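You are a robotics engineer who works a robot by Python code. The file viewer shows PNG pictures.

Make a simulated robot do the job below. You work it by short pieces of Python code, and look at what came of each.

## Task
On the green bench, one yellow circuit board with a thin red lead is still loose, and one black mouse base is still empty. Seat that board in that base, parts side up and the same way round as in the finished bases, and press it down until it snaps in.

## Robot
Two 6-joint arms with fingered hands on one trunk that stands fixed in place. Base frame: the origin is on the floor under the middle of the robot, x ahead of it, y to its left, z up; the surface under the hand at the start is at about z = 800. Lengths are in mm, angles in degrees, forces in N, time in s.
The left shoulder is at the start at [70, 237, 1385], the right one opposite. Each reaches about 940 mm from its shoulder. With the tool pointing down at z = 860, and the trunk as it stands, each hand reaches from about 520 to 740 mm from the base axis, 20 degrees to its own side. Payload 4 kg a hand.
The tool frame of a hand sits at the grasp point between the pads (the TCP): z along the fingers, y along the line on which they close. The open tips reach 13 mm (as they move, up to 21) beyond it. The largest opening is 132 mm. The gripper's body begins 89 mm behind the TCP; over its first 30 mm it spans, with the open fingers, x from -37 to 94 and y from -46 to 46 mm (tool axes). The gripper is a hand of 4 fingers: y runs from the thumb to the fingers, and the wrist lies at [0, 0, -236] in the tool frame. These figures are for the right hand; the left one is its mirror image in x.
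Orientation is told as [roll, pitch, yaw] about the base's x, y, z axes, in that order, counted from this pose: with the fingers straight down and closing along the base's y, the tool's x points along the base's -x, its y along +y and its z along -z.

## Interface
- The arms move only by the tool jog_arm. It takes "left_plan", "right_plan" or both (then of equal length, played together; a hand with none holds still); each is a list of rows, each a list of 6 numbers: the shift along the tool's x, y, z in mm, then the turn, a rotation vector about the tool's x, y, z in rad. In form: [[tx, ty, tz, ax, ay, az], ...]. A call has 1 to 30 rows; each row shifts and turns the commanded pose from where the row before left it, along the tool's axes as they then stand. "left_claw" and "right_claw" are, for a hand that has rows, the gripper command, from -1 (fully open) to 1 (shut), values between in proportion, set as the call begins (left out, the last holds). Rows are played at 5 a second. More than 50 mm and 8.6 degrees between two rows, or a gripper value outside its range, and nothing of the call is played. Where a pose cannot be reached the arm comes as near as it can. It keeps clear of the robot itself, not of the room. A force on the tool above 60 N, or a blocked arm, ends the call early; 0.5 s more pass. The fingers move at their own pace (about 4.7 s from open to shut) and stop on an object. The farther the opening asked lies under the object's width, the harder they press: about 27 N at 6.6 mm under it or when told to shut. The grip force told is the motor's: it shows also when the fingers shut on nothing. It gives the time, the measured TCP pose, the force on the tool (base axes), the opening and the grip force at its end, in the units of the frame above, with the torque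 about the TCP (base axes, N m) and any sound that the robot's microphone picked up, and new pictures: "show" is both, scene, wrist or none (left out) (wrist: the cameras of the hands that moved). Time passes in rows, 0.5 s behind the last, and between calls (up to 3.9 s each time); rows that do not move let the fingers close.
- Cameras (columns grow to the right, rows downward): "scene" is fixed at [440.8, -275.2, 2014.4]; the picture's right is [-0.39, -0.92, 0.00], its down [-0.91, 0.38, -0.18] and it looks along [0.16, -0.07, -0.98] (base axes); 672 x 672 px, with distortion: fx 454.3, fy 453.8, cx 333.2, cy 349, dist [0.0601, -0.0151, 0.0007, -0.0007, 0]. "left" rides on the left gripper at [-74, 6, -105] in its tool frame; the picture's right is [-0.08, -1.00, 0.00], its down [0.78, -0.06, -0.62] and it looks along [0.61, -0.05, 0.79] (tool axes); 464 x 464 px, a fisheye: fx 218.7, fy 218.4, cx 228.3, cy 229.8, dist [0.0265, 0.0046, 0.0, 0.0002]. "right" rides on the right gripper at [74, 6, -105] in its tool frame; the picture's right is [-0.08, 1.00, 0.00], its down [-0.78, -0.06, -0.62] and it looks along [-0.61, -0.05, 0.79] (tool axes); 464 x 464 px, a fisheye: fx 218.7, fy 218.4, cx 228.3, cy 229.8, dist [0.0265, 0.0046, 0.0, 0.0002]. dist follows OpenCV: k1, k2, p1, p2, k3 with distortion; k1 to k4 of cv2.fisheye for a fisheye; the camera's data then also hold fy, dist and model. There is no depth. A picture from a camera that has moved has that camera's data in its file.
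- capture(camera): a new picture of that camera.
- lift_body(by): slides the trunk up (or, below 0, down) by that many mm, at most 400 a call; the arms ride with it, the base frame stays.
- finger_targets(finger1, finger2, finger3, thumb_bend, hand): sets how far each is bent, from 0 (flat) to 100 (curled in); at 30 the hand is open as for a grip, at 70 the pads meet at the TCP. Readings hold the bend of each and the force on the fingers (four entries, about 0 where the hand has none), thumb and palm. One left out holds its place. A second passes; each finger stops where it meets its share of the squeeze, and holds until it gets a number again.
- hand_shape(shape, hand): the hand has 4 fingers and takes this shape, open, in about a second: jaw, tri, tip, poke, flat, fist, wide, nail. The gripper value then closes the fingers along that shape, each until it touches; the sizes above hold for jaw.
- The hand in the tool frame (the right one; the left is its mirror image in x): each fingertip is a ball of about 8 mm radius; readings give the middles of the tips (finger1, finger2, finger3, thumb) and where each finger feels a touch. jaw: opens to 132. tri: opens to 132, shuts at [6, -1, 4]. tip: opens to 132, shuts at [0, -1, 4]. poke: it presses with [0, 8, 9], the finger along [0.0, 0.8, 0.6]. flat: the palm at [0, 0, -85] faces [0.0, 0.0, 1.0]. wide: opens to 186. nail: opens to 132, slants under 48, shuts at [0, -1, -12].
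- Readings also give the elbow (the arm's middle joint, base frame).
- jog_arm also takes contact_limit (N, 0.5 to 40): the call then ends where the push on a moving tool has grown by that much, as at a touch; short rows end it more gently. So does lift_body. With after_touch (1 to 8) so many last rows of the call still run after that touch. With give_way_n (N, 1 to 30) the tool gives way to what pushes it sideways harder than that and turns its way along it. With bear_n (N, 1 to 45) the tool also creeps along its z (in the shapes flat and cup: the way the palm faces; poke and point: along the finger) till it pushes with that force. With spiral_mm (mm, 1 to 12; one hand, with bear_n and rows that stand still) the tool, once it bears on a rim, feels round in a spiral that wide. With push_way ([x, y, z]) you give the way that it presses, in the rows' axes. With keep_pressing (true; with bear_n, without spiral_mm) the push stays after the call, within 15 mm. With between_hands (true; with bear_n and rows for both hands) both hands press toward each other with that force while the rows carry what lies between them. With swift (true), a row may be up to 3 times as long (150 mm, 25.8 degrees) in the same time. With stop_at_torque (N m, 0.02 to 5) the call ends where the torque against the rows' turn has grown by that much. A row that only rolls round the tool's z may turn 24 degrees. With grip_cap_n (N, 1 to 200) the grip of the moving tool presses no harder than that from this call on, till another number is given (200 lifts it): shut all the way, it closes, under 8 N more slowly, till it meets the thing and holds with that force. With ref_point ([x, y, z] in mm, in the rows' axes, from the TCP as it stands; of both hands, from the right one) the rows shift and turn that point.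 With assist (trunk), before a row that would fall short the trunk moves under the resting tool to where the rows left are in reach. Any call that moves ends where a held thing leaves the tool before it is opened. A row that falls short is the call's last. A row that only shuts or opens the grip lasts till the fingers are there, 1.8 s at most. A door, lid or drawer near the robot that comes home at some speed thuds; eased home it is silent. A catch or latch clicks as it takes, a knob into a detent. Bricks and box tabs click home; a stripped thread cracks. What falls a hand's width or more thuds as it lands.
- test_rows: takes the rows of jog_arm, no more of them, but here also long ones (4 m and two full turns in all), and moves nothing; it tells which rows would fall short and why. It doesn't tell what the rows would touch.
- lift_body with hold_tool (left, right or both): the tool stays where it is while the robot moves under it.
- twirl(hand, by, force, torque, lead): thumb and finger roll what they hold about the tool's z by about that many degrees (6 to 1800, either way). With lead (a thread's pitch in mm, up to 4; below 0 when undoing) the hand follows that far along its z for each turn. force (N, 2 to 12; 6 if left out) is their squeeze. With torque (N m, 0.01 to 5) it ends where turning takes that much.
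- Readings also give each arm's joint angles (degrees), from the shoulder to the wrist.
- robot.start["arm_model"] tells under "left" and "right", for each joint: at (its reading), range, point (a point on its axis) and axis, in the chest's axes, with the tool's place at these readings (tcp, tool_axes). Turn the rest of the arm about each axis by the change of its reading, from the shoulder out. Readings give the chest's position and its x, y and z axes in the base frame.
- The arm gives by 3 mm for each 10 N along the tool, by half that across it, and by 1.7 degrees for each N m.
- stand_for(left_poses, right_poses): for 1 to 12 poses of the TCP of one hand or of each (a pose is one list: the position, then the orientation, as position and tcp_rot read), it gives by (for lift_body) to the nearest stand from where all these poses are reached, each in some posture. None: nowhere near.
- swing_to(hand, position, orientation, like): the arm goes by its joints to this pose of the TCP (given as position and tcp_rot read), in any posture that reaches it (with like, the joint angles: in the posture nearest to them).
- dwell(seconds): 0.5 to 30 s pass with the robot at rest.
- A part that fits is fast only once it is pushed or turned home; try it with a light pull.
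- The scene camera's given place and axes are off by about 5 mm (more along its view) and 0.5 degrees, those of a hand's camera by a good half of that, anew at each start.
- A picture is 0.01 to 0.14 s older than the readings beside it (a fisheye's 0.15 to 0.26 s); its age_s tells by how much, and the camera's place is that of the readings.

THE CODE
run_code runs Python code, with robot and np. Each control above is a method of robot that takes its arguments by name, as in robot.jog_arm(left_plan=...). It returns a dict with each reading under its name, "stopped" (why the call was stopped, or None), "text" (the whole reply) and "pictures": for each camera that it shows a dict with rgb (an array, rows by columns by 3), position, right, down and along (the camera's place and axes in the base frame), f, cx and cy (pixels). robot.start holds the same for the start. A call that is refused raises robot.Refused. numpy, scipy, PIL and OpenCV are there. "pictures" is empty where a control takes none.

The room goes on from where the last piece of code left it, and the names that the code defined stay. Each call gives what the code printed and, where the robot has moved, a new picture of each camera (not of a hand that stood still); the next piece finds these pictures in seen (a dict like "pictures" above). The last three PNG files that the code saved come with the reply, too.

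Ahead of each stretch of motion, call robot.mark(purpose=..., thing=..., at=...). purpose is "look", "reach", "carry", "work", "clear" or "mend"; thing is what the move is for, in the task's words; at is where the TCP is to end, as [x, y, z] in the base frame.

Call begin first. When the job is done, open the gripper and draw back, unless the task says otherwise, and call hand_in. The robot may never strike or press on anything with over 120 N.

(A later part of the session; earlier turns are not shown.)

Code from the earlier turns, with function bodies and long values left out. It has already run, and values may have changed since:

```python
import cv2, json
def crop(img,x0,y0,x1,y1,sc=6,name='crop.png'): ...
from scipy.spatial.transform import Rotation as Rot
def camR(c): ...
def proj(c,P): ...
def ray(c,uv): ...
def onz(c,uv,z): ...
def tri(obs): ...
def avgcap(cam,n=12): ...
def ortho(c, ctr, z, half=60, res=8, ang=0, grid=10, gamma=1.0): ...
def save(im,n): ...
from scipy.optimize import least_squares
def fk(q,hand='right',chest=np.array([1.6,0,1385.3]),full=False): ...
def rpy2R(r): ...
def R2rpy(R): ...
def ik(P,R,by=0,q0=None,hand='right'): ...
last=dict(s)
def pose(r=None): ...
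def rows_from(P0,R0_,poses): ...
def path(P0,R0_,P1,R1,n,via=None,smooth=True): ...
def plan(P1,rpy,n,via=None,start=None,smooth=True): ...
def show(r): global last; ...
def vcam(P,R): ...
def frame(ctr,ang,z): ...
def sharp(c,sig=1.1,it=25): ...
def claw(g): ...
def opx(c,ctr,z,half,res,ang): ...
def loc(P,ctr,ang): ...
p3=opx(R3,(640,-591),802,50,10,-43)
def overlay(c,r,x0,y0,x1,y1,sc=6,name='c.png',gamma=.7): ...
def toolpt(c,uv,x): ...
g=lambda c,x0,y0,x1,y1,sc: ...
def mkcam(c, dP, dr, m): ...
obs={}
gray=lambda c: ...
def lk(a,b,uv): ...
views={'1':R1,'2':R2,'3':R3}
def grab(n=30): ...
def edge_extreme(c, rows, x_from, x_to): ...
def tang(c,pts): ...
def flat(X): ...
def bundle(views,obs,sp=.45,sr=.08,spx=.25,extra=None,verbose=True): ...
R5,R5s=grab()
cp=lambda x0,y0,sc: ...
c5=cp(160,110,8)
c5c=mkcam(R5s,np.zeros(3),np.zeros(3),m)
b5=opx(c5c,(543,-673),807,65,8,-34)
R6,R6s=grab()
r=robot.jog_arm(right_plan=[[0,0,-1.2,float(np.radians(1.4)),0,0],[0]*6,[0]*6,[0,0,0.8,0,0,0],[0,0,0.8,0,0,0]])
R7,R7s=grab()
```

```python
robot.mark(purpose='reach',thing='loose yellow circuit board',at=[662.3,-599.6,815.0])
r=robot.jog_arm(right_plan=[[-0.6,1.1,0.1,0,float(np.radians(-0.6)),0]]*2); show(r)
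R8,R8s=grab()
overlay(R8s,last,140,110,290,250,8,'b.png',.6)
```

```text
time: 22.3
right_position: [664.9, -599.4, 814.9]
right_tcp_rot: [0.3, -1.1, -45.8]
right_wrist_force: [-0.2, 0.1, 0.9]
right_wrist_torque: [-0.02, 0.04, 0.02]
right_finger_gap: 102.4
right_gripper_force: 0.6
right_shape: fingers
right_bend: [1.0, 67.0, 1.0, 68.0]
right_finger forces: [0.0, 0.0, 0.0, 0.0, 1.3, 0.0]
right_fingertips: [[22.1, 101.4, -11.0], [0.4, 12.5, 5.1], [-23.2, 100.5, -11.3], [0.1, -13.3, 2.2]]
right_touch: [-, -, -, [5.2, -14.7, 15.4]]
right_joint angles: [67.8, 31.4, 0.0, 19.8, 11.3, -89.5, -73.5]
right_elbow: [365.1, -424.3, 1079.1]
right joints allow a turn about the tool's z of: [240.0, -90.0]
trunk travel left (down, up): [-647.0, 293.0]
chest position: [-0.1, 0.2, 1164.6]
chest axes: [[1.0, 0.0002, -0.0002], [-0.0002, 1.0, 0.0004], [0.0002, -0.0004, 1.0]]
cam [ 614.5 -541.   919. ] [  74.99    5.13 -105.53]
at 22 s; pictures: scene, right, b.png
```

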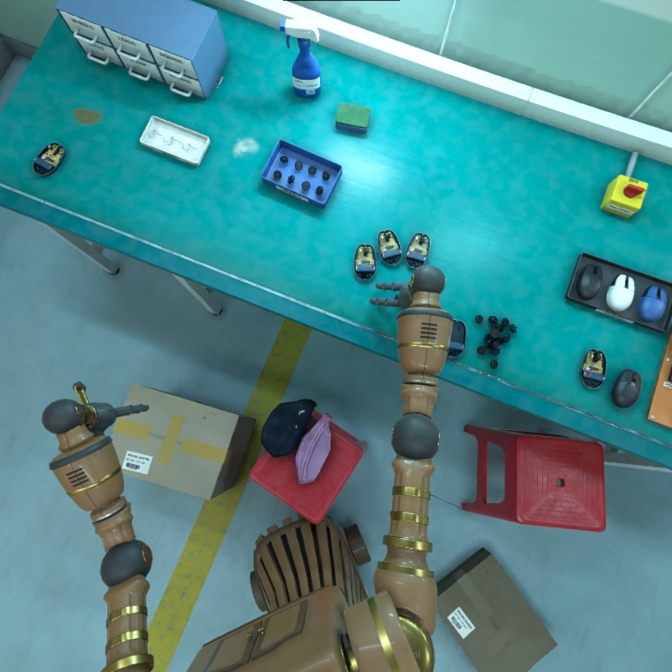

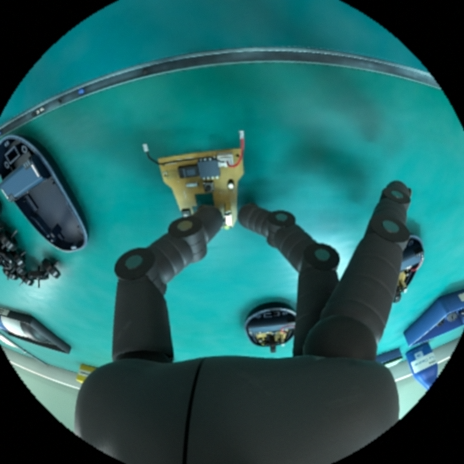

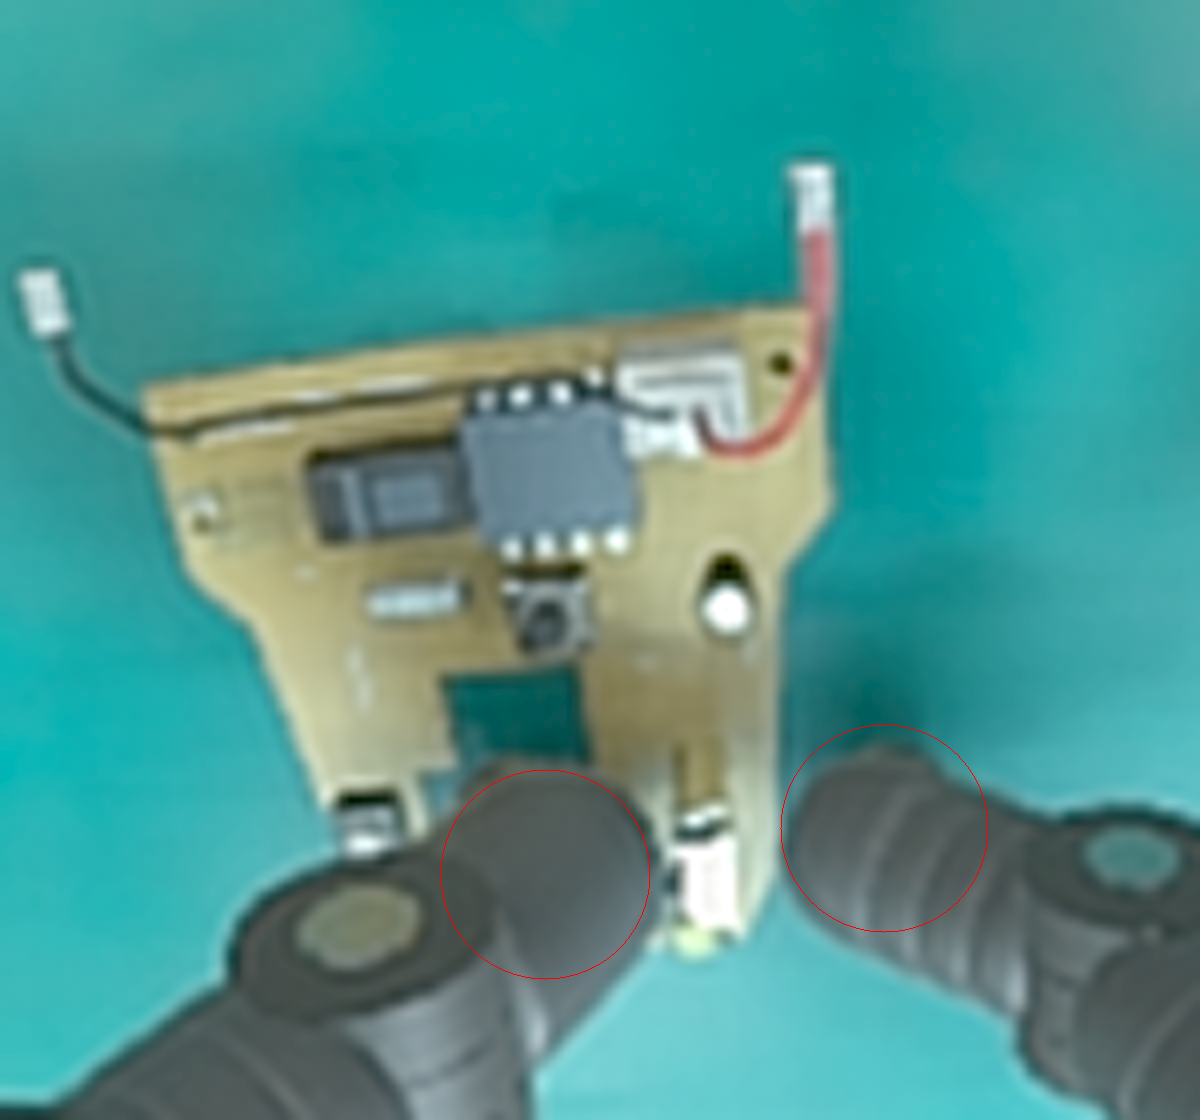

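```python
r=robot.finger_targets(finger2=71,hand='right'); show(r)
r=robot.finger_targets(finger2=73,thumb_bend=71,hand='right'); show(r)
R9,R9s=grab()
overlay(R9s,last,140,110,290,250,8,'b.png',.6)
```

```text
time: 23.6
right_position: [665.1, -599.1, 814.6]
right_tcp_rot: [0.2, -1.1, -45.8]
right_wrist_force: [0.0, -0.4, 1.1]
right_mean force: [0.11, 0.01, 1.6]
right_wrist_torque: [0.02, 0.0, 0.01]
right_finger_gap: 103.3
right_gripper_force: 2.1
right_shape: fingers
right_bend: [1.0, 71.0, 1.0, 67.0]
right_finger forces: [0.0, 1.3, 0.1, 0.0, 1.7, 0.0]
right_fingertips: [[22.1, 101.4, -11.0], [-0.4, 5.8, 3.5], [-23.2, 100.5, -11.3], [0.2, -14.0, 3.0]]
right_touch: [-, [0.0, -1.2, 3.3], -, [1.0, -6.8, 4.5]]
right_joint angles: [68.0, 31.4, 0.0, 19.5, 11.2, -89.3, -73.6]
right_elbow: [366.2, -420.6, 1079.7]
trunk travel left (down, up): [-647.0, 293.0]
chest position: [0.2, 0.6, 1164.5]
chest axes: [[1.0, 0.0002, -0.0004], [-0.0002, 1.0, 0.0], [0.0004, 0.0, 1.0]]
time: 24.5
right_position: [663.6, -599.6, 816.4]
right_tcp_rot: [0.2, -1.2, -45.8]
right_wrist_force: [-1.1, 0.0, 2.3]
right_mean force: [-0.32, -0.05, 2.21]
right_wrist_torque: [-0.04, 0.06, -0.01]
right_finger_gap: 102.2
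right_gripper_force: 5.4
right_shape: fingers
right_bend: [1.0, 71.0, 1.0, 70.0]
right_finger forces: [0.0, 3.8, 0.0, 0.1, 7.8, 0.1]
right_fingertips: [[22.1, 101.4, -11.0], [0.6, 5.8, 4.1], [-23.2, 100.5, -11.3], [0.3, -12.8, 5.6]]
right_touch: [-, [0.7, -1.0, 4.6], -, [2.0, -8.8, 8.1]]
right_joint angles: [68.1, 31.4, 0.0, 19.6, 11.1, -89.4, -73.6]
right_elbow: [365.9, -423.2, 1079.7]
trunk travel left (down, up): [-647.0, 293.0]
chest position: [-0.2, 0.8, 1164.6]
chest axes: [[1.0, 0.0002, 0.0], [-0.0002, 1.0, -0.0002], [0.0, 0.0002, 1.0]]
cam [ 614.4 -540.8  920. ] [  74.27    6.09 -105.16]
at 25 s; pictures: scene, b.png
```

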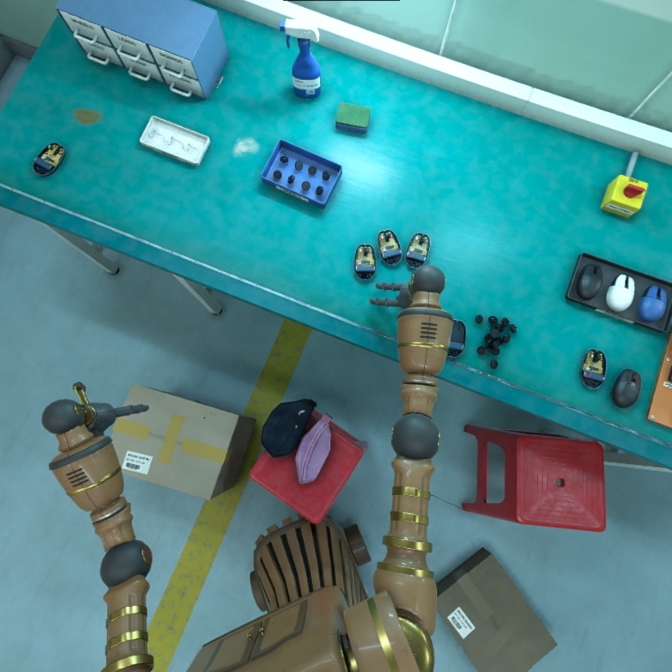

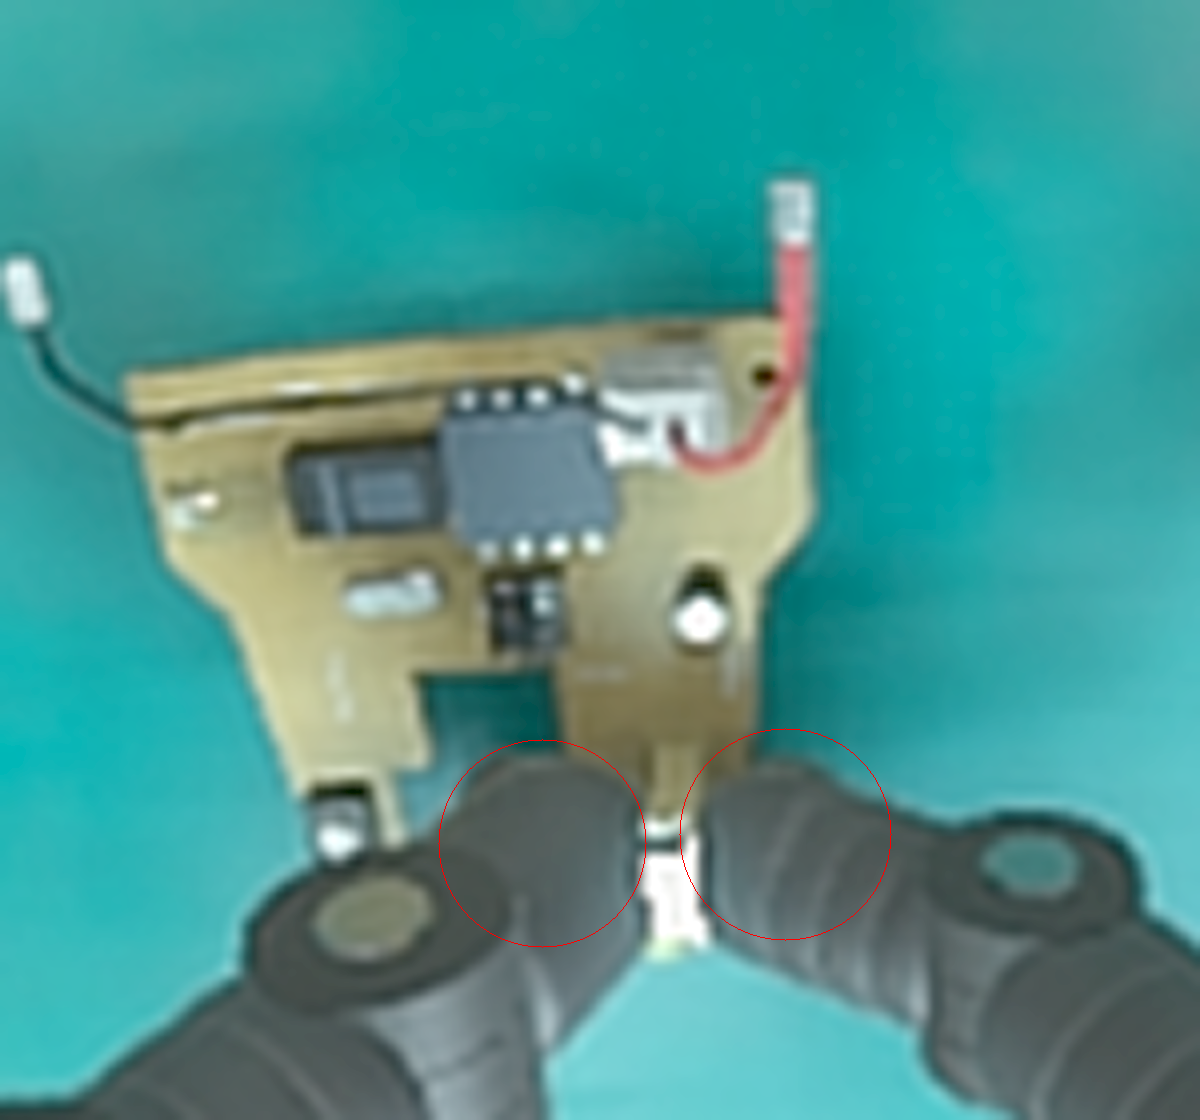

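```python
def jogw(ds,drots=None,**kw):
    # rows from world-frame steps
    R=pose()[1]; rows=[]
    for i,d in enumerate(ds):
        w=np.radians(drots[i]) if drots is not None else np.zeros(3)
        rows.append(list(map(float,np.r_[R.T@np.array(d,float),R.T@w]))); R=Rot.from_rotvec(w).as_matrix()@R
    r=robot.jog_arm(right_plan=rows,**kw); show(r); return r
robot.mark(purpose='carry',thing='loose yellow circuit board',at=[663.6,-599.6,829])
jogw([[0,0,2],[0,0,4],[0,0,5],[0,0,3],[0,0,0]])
R10,R10s=grab()
overlay(R10s,last,130,110,290,250,8,'b.png',.6)
```

```text
time: 25.9
right_position: [664.9, -599.8, 829.3]
right_tcp_rot: [0.3, -1.1, -45.8]
right_wrist_force: [0.1, 0.1, -0.2]
right_wrist_torque: [-0.01, 0.01, 0.04]
right_finger_gap: 101.8
right_gripper_force: 2.9
right_shape: fingers
right_bend: [1.0, 71.0, 1.0, 70.0]
right_finger forces: [0.1, 3.4, 0.1, 0.2, 3.4, 0.0]
right_fingertips: [[22.1, 101.4, -11.0], [0.9, 6.7, 2.9], [-23.2, 100.5, -11.3], [0.0, -12.4, 5.1]]
right_touch: [-, [0.1, -0.3, 4.1], -, [0.9, -3.1, 3.5]]
right_joint angles: [66.9, 31.9, 0.0, 23.7, 11.9, -92.6, -73.2]
right_elbow: [362.0, -426.9, 1072.4]
right joints allow a turn about the tool's z of: [240.0, -100.0]
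trunk travel left (down, up): [-647.0, 293.0]
chest position: [0.2, 0.5, 1164.6]
chest axes: [[1.0, 0.0002, -0.0004], [-0.0002, 1.0, 0.0001], [0.0004, -0.0001, 1.0]]
cam [ 614.6 -542.1  933.2] [  74.42    4.72 -105.32]
at 26 s; pictures: scene, right, b.png
```

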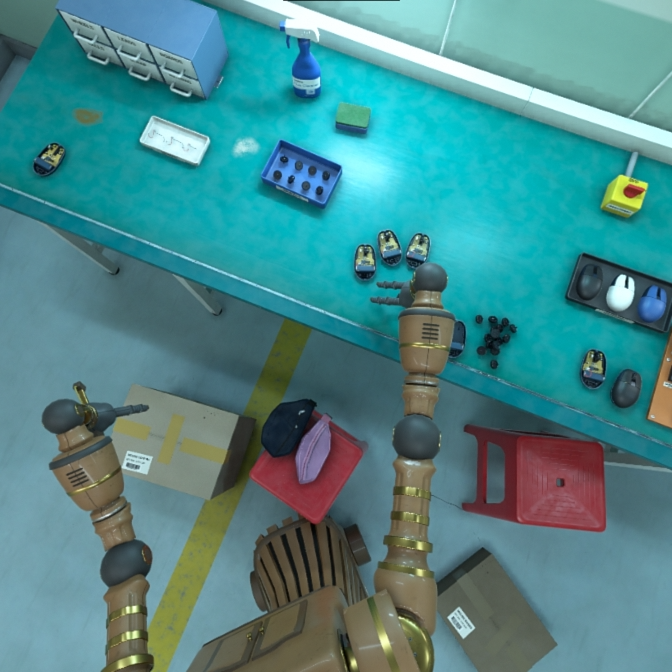

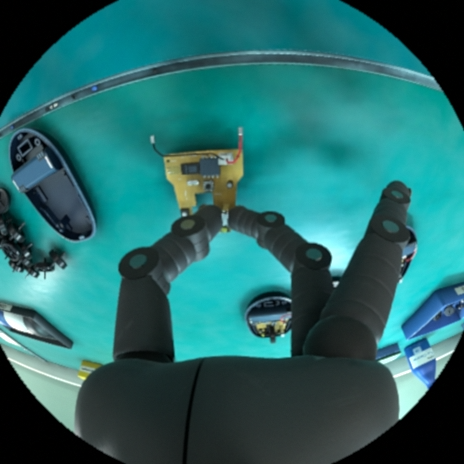

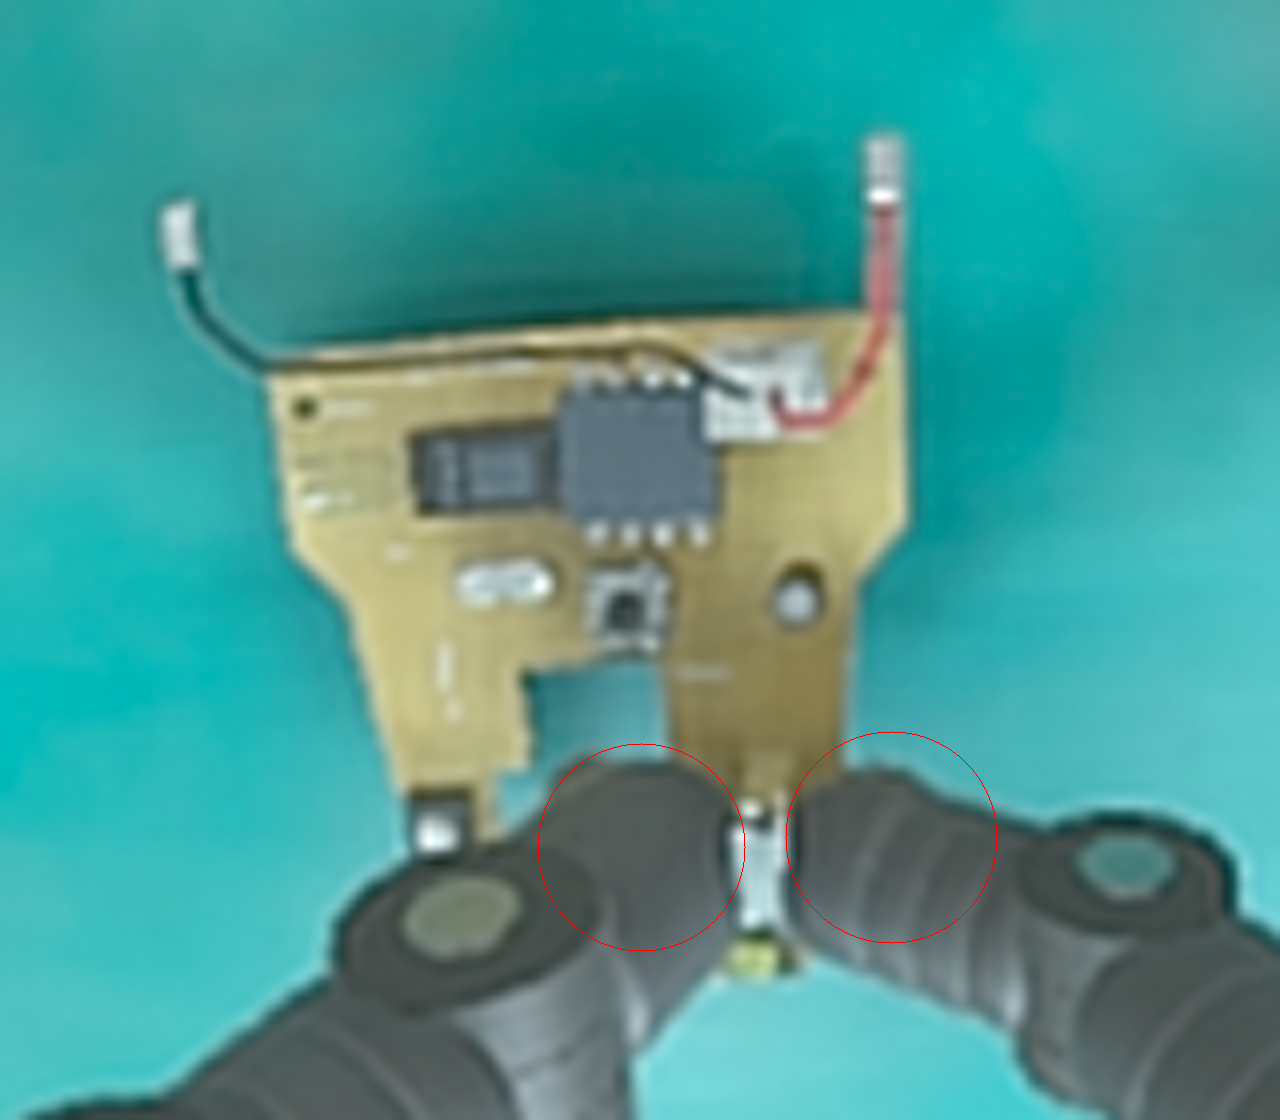

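```python
c8=cp(140,110,8)
f8={'PholeL':(780,365),'Pxtal':(416,600),'Pbtn':(546,626),'Pcap':(726,610),'PslotR':(441,680),'PswL':(696,938),'Pblk':(45,302),'Pred':(812,195),'PcornR':(141,388),'PshoulderR':(188,574),'PshoulderL':(833,508),'Penc':(709,882)}
obs['Pred']={'3':p3(268,724),'5':c5(660,186)}; obs['PshoulderL']={'3':p3(293,488),'5':c5(672,503)}
for k,p in f8.items(): obs[k]['8']=c8(*p)
# board model from views 1-5 (board unmoved)
def flat2(X):
    return np.r_[flat(X),(X['PholeL'][2]-X['PholeR'][2])/.1,(X['PshoulderL'][2]-X['PholeR'][2])/.2,(X['Pred'][2]-X['Pblk'][2])/1.5,(X['PholeL'][2]-801.1)/.5]
o5={k:{a:b for a,b in v.items() if a!='8'} for k,v in obs.items()}
m,cams,X=bundle(views,o5,extra=flat2)
O_P=(X['PholeL']+X['PholeR'])/2; aP=np.degrees(np.arctan2(*(X['PholeL']-X['PholeR'])[1::-1]))-90
MP={k:loc(v,O_P,aP)-[0,0,O_P[2]] for k,v in X.items() if k[0]=='P'}
print(O_P,aP); print(MP); print({k:v for k,v in X.items() if k[0]!='P'})
def pnp(c,M,feat,x0):
    ks=list(feat); A=np.array([M[k] for k in ks]); U=np.array([feat[k] for k in ks])
    f=lambda x:(proj(c,Rot.from_euler('xyz',x[3:],degrees=True).apply(A)+x[:3])-U).ravel()
    r=least_squares(f,x0,loss='soft_l1',f_scale=.4); 
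    print('pose',r.x,'rms',np.sqrt(np.mean(r.fun**2)).round(2),'sd',.3*np.sqrt(np.diag(np.linalg.inv(r.jac.T@r.jac))))
    return r.x
fix=lambda c:mkcam(c,np.zeros(3),np.zeros(3),m)
x8=pnp(fix(R8),MP,{k:c8(*p) for k,p in f8.items()},np.r_[O_P,0,0,aP])
c10=cp(130,110,8)
f10={'PholeR':(304,408),'Pxtal':(505,582),'Pbtn':(624,609),'Pcap':(797,602),'PslotR':(523,674),'PswL':(755,958),'Pblk':(179,236),'Pred':(884,170),'PswM':(436,832),'PshoulderR':(291,548),'PshoulderL':(909,521),'Penc':(758,878)}
x10=pnp(fix(R10),MP,{k:c10(*p) for k,p in f10.items()},np.r_[O_P,0,0,aP])
W=lambda x,p:Rot.from_euler('xyz',x[3:],degrees=True).apply(p)+x[:3]
print(W(x10,[(-4.3,25,-1.6),(-4.3,-25,-1.6),(52,15,-1.6),(52,-15,-1.6)]))
```

```text
mount [-0.35 -0.56 -1.17] [-0.17  0.17 -0.15] cost 36.42650545393808 dP [[ 0.52 -0.08  0.39]
 [-0.02 -0.07  0.07]
 [-0.73  0.42  0.57]
 [ 0.15 -0.27 -0.31]
 [-0.01  0.03 -0.56]]
[ 627.67 -584.63  800.92] -45.342721072803805
{'PholeR': array([ -0.  , -21.81,  -0.  ]), 'PcornR': array([ -4.42, -25.03,  -0.33]), 'PcornL': array([-4.3 , 24.71,  0.1 ]), 'PslotR': array([23.1 , -6.94, -0.1 ]), 'Pxtal': array([15.06, -7.05,  1.66]), 'Pbtn': array([17.01,  3.07,  4.41]), 'Pcap': array([16.33, 16.32,  5.93]), 'Penc': array([35.74, 12.97, 13.36]), 'PswL': array([46.72, 11.04,  5.37]), 'PswR': array([ 46.88, -11.61,   5.36]), 'PswM': array([ 35.42, -14.76,   4.03]), 'Pblk': array([-15.28, -24.68,  13.04]), 'PshoulderR': array([ 11.8 , -24.95,  -0.21]), 'PholeL': array([-0.  , 21.81,  0.  ]), 'Pred': array([-15.39,  24.57,  13.52]), 'PshoulderL': array([11.8 , 24.66, -0.02])}
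{'BbossL': array([ 521.91, -643.04,  807.8 ]), 'BbossR': array([ 505.34, -666.29,  807.8 ]), 'Brect': array([ 511.68, -653.09,  809.22]), 'Btabrear': array([ 503.9 , -647.8 ,  808.43]), 'Btabfront': array([ 583.88, -704.5 ,  810.03]), 'BcontL': array([ 542.06, -644.5 ,  817.19]), 'BcontR': array([ 513.57, -684.87,  817.19]), 'BpinRbase': array([ 527.19, -691.02,  805.32]), 'BpegLbase': array([ 580.98, -685.26,  802.94]), 'Bpostbase': array([ 560.98, -699.15,  801.46]), 'Bposttop1': array([ 561.71, -699.68,  816.86]), 'Bposttop2': array([ 565.78, -702.69,  816.84]), 'BpadRfront': array([ 539.1 , -695.77,  804.1 ]), 's1': array([ 522.72, -614.49,  798.56]), 's2': array([ 519.62, -617.82,  798.46])}
pose [ 629.32 -584.87  799.72    0.21   -0.57  -44.7 ] rms 0.25 sd [0.1  0.16 0.35 0.45 0.35 0.15]
pose [ 631.11 -586.75  807.12    4.88  -10.77  -47.09] rms 0.19 sd [0.1  0.18 0.37 0.46 0.44 0.13]
[[ 646.51 -566.53  806.84]
 [ 610.56 -601.03  802.66]
 [ 676.98 -613.94  816.52]
 [ 655.41 -634.64  814.01]]
at 26 s; pictures: none, as the robot has not moved
```

```python
def track(a,b,feat,win=9):
    ks=list(feat); p=np.float32([feat[k] for k in ks])
    q=cv2.calcOpticalFlowPyrLK(gray(a),gray(b),p,None,winSize=(win,win),maxLevel=1)[0]
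    return dict(zip(ks,q))
F10={k:c10(*p) for k,p in f10.items()}
r=robot.jog_arm(right_plan=[[0]*6],grip_cap_n=40); show(r)
R11,R11s=grab(); F11=track(R10,R11,F10); x11=pnp(fix(R11),MP,F11,x10)
r=robot.finger_targets(finger2=76,thumb_bend=73,hand='right'); show(r)
R12,R12s=grab(); F12=track(R11,R12,F11); x12=pnp(fix(R12),MP,F12,x10)
overlay(R12s,last,130,110,290,250,8,'b.png',.6)
```

```text
time: 26.6
right_position: [664.9, -599.7, 829.2]
right_tcp_rot: [0.3, -1.1, -45.8]
right_wrist_force: [0.3, 0.3, -1.0]
right_mean force: [-0.09, 0.02, 0.29]
right_wrist_torque: [-0.02, -0.03, 0.0]
right_finger_gap: 103.3
right_gripper_force: 5.5
right_shape: fingers
right_bend: [1.0, 73.0, 1.0, 70.0]
right_finger forces: [0.0, 5.3, 0.1, 0.0, 5.8, 0.0]
right_fingertips: [[22.1, 101.4, -11.0], [-0.3, 3.5, 1.0], [-23.2, 100.5, -11.3], [1.0, -12.5, 4.9]]
right_touch: [-, [-0.3, -2.4, 3.1], -, [0.8, -6.6, 4.1]]
right_joint angles: [66.9, 31.9, 0.0, 23.8, 11.9, -92.6, -73.1]
right_elbow: [362.0, -426.9, 1072.4]
right joints allow a turn about the tool's z of: [240.0, -100.0]
trunk travel left (down, up): [-647.0, 293.0]
chest position: [0.2, 0.5, 1164.5]
chest axes: [[1.0, 0.0002, -0.0004], [-0.0002, 1.0, 0.0001], [0.0004, -0.0001, 1.0]]
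cam [ 614.6 -541.9  933.1] [  74.5     4.79 -105.33]
pose [ 632.15 -587.76  803.49    4.99  -16.3   -47.82] rms 1.26 sd [0.12 0.23 0.49 0.64 0.6  0.15]
time: 27.5
right_position: [664.9, -599.6, 829.1]
right_tcp_rot: [0.3, -1.1, -45.8]
right_wrist_force: [1.0, 0.2, -0.2]
right_mean force: [0.11, 0.23, 0.12]
right_wrist_torque: [0.0, -0.03, 0.0]
right_finger_gap: 85.7
right_gripper_force: 14.4
right_shape: fingers
right_bend: [1.0, 65.0, 1.0, 77.0]
right_finger forces: [0.0, 14.5, 0.1, 0.0, 14.5, 0.1]
right_fingertips: [[22.1, 101.4, -11.0], [0.1, 15.7, 5.6], [-23.2, 100.5, -11.3], [-0.4, 3.2, -5.1]]
right_touch: [-, [-0.1, 12.2, 1.8], -, [-0.2, 8.0, 0.5]]
right_joint angles: [66.9, 31.9, 0.0, 23.8, 11.9, -92.6, -73.1]
right_elbow: [362.0, -426.9, 1072.4]
trunk travel left (down, up): [-647.0, 293.0]
chest position: [0.2, 0.5, 1164.5]
chest axes: [[1.0, 0.0002, -0.0004], [-0.0002, 1.0, 0.0001], [0.0004, -0.0001, 1.0]]
cam [ 614.6 -541.9  933. ] [  74.42    4.72 -105.32]
pose [ 634.82 -584.71  809.73   -3.84  -12.57  -43.27] rms 23.86 sd [0.14 0.23 0.46 0.75 0.82 0.25]
at 28 s; pictures: scene, right, b.png
```

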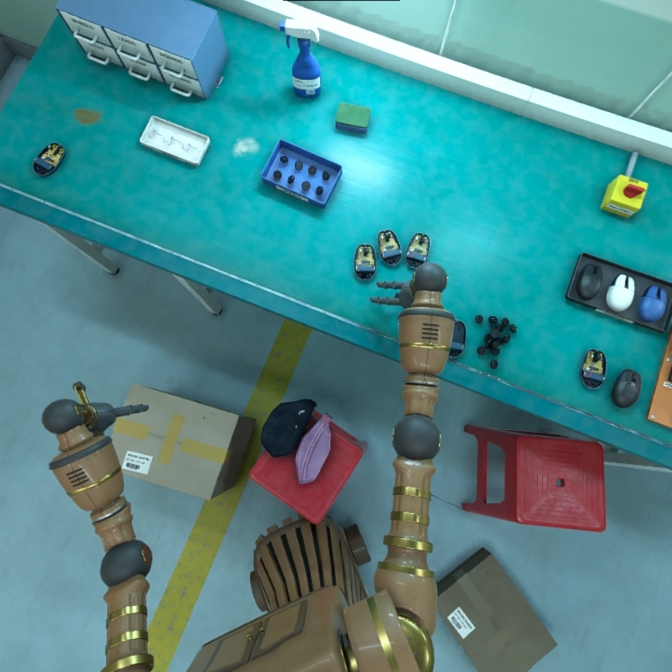

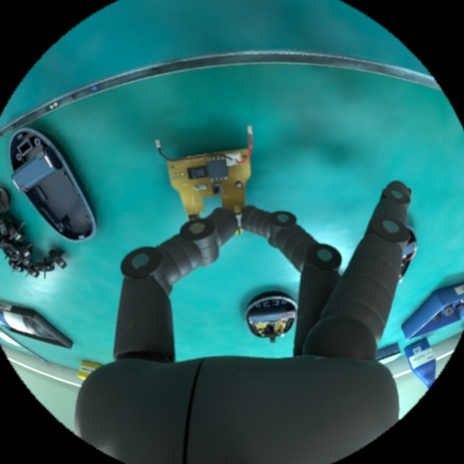

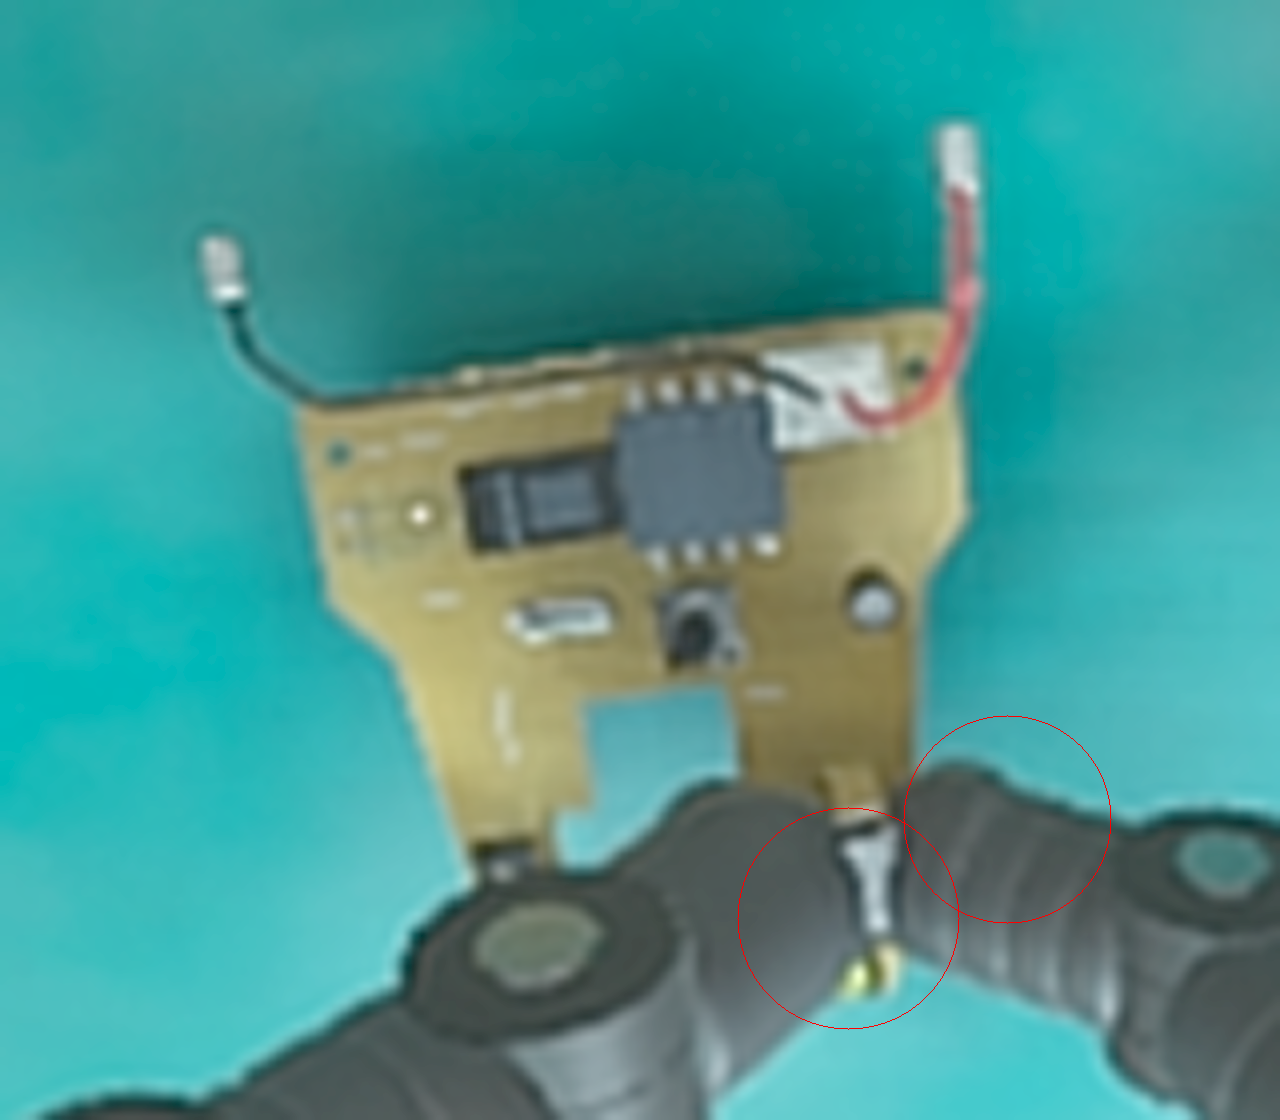

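```python
R13,R13s=grab(10)
print(R13['age_s'])
overlay(R13s,last,130,110,290,250,8,'b.png',.6)
```

```text
cam [ 614.6 -541.9  933. ] [  74.42    4.72 -105.32]
0.233
at 28 s; pictures: b.png
```

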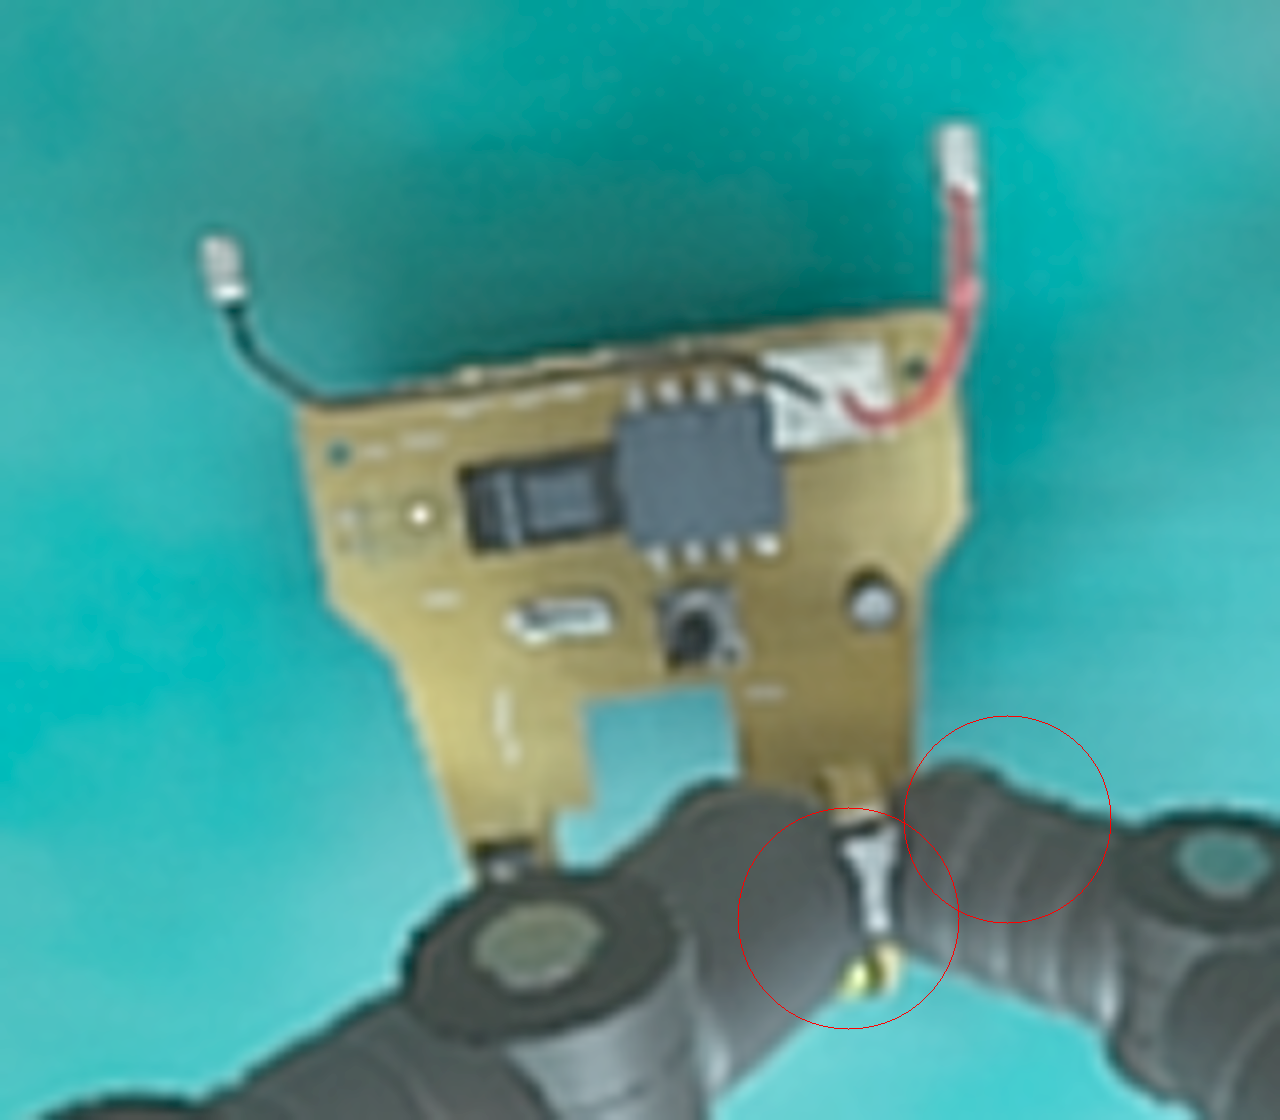

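```python
robot.mark(purpose='mend',thing='loose yellow circuit board',at=[664.9,-599.6,820])
jogw([[0,0,-2],[0,0,-3],[0,0,-3]],grip_cap_n=10,contact_limit=2)
R14,R14s=grab(10)
overlay(R14s,last,130,110,290,250,8,'b.png',.6)
```

```text
time: 28.8
right_position: [664.6, -598.4, 823.2]
right_tcp_rot: [0.3, -1.1, -45.8]
right_wrist_force: [-0.4, -0.3, 0.3]
right_wrist_torque: [0.04, 0.03, 0.0]
right_finger_gap: 97.4
right_gripper_force: 0.1
right_shape: fingers
right_bend: [1.0, 72.0, 1.0, 71.0]
right_finger forces: [0.1, 0.0, 0.0, 0.0, 0.1, 0.0]
right_fingertips: [[22.1, 101.4, -11.0], [0.6, 6.2, 1.2], [-23.2, 100.5, -11.3], [-0.6, -8.4, 1.7]]
right_joint angles: [66.8, 31.7, 0.0, 23.1, 11.9, -91.7, -73.1]
right_elbow: [361.4, -428.5, 1071.6]
right joints allow a turn about the tool's z of: [240.0, -100.0]
trunk travel left (down, up): [-647.0, 293.0]
chest position: [0.0, 0.6, 1164.5]
chest axes: [[1.0, 0.0002, -0.0002], [-0.0002, 1.0, 0.0], [0.0002, 0.0, 1.0]]
stopped in row 3 (right hand): the held thing left the tool; the commanded pose is now the measured one
cam [ 614.2 -540.3  926.4] [  74.79    4.92 -104.63]
at 29 s; pictures: scene, right, b.png
```

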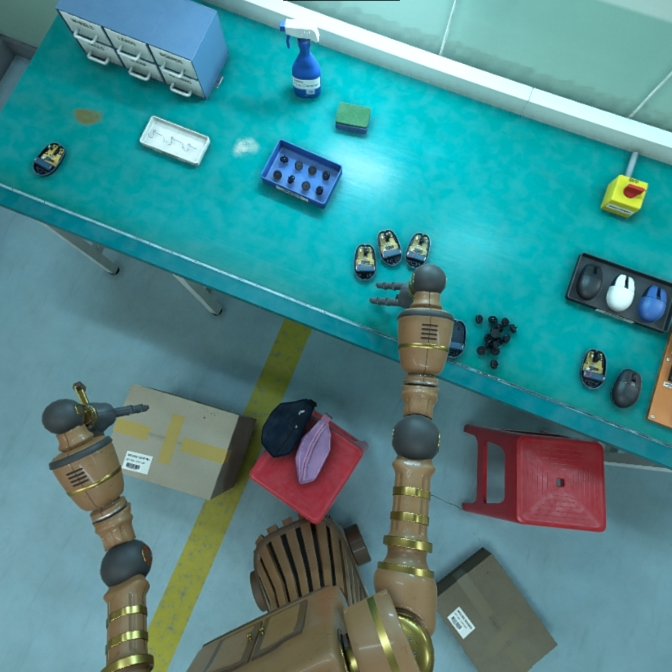

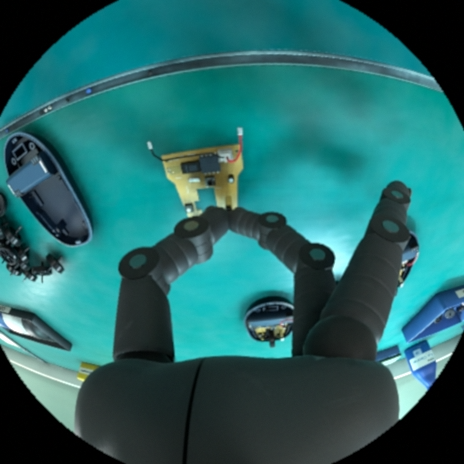

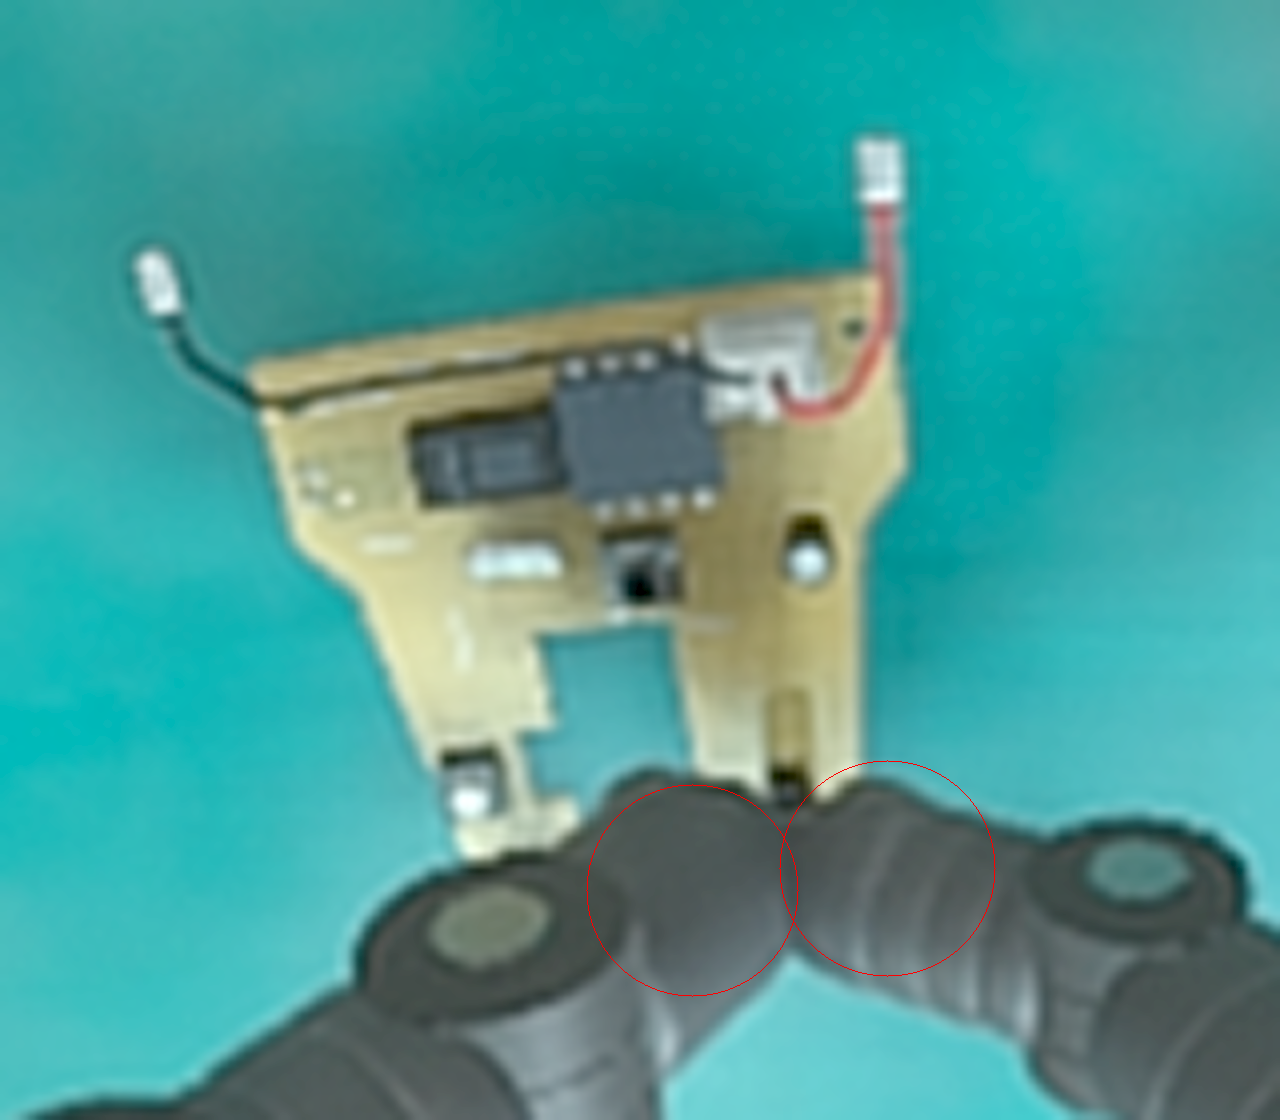

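```python
f14={'PholeL':(852,328),'Pxtal':(515,560),'Pbtn':(638,583),'Pcap':(808,564),'PslotR':(535,637),'Pblk':(158,284),'Pred':(881,171),'PswM':(468,800),'PshoulderR':(294,542),'PshoulderL':(910,466),'PcornR':(247,367)}
x14=pnp(fix(R14),MP,{k:c10(*p) for k,p in f14.items()},x8)
G=W(np.r_[x14[:3],0,0,x14[5]],(22.5,0,0)); print(G)
yawG=float(x14[5])
robot.mark(purpose='mend',thing='loose yellow circuit board',at=[float(G[0]),float(G[1]),797])
P0=pose()[0]
r=robot.jog_arm(right_plan=plan([G[0],G[1],824],[0,0,yawG],11,via=[P0+[0,0,7],[G[0],G[1],830]]),right_claw=claw(44),grip_cap_n=40); show(r)
R15,R15s=grab(10)
overlay(R15s,last,130,110,320,270,6,'b.png',.6)
```

```text
pose [ 628.96 -584.25  799.73   -0.1     0.35  -43.65] rms 0.27 sd [0.1  0.19 0.42 0.51 0.39 0.16]
[ 645.24 -599.78  799.73]
time: 31.2
right_position: [643.0, -600.9, 822.3]
right_tcp_rot: [0.3, -0.2, -43.7]
right_wrist_force: [0.3, 1.0, 0.1]
right_wrist_torque: [-0.02, 0.01, -0.02]
right_finger_gap: 41.9
right_gripper_force: 0.0
right_shape: nail
right_bend: [1.0, 61.0, 1.0, 42.0]
right_finger forces: [0.0, 0.0, 0.1, 0.0, 0.0, 0.0]
right_fingertips: [[22.1, 101.4, -11.0], [0.7, 30.5, -11.1], [-23.2, 100.5, -11.3], [0.7, -32.3, -11.3]]
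right_joint angles: [59.1, 33.8, 0.0, 35.6, 17.0, -98.5, -73.5]
right_elbow: [344.5, -433.3, 1039.3]
right joints allow a turn about the tool's z of: [240.0, -90.0]
trunk travel left (down, up): [-647.0, 293.0]
chest position: [0.3, 0.6, 1164.5]
chest axes: [[1.0, 0.0002, -0.0005], [-0.0002, 1.0, 0.0], [0.0005, 0.0, 1.0]]
cam [ 593.1 -545.4  928.2] [  74.05    6.21 -106.13]
at 31 s; pictures: scene, right, b.png
```

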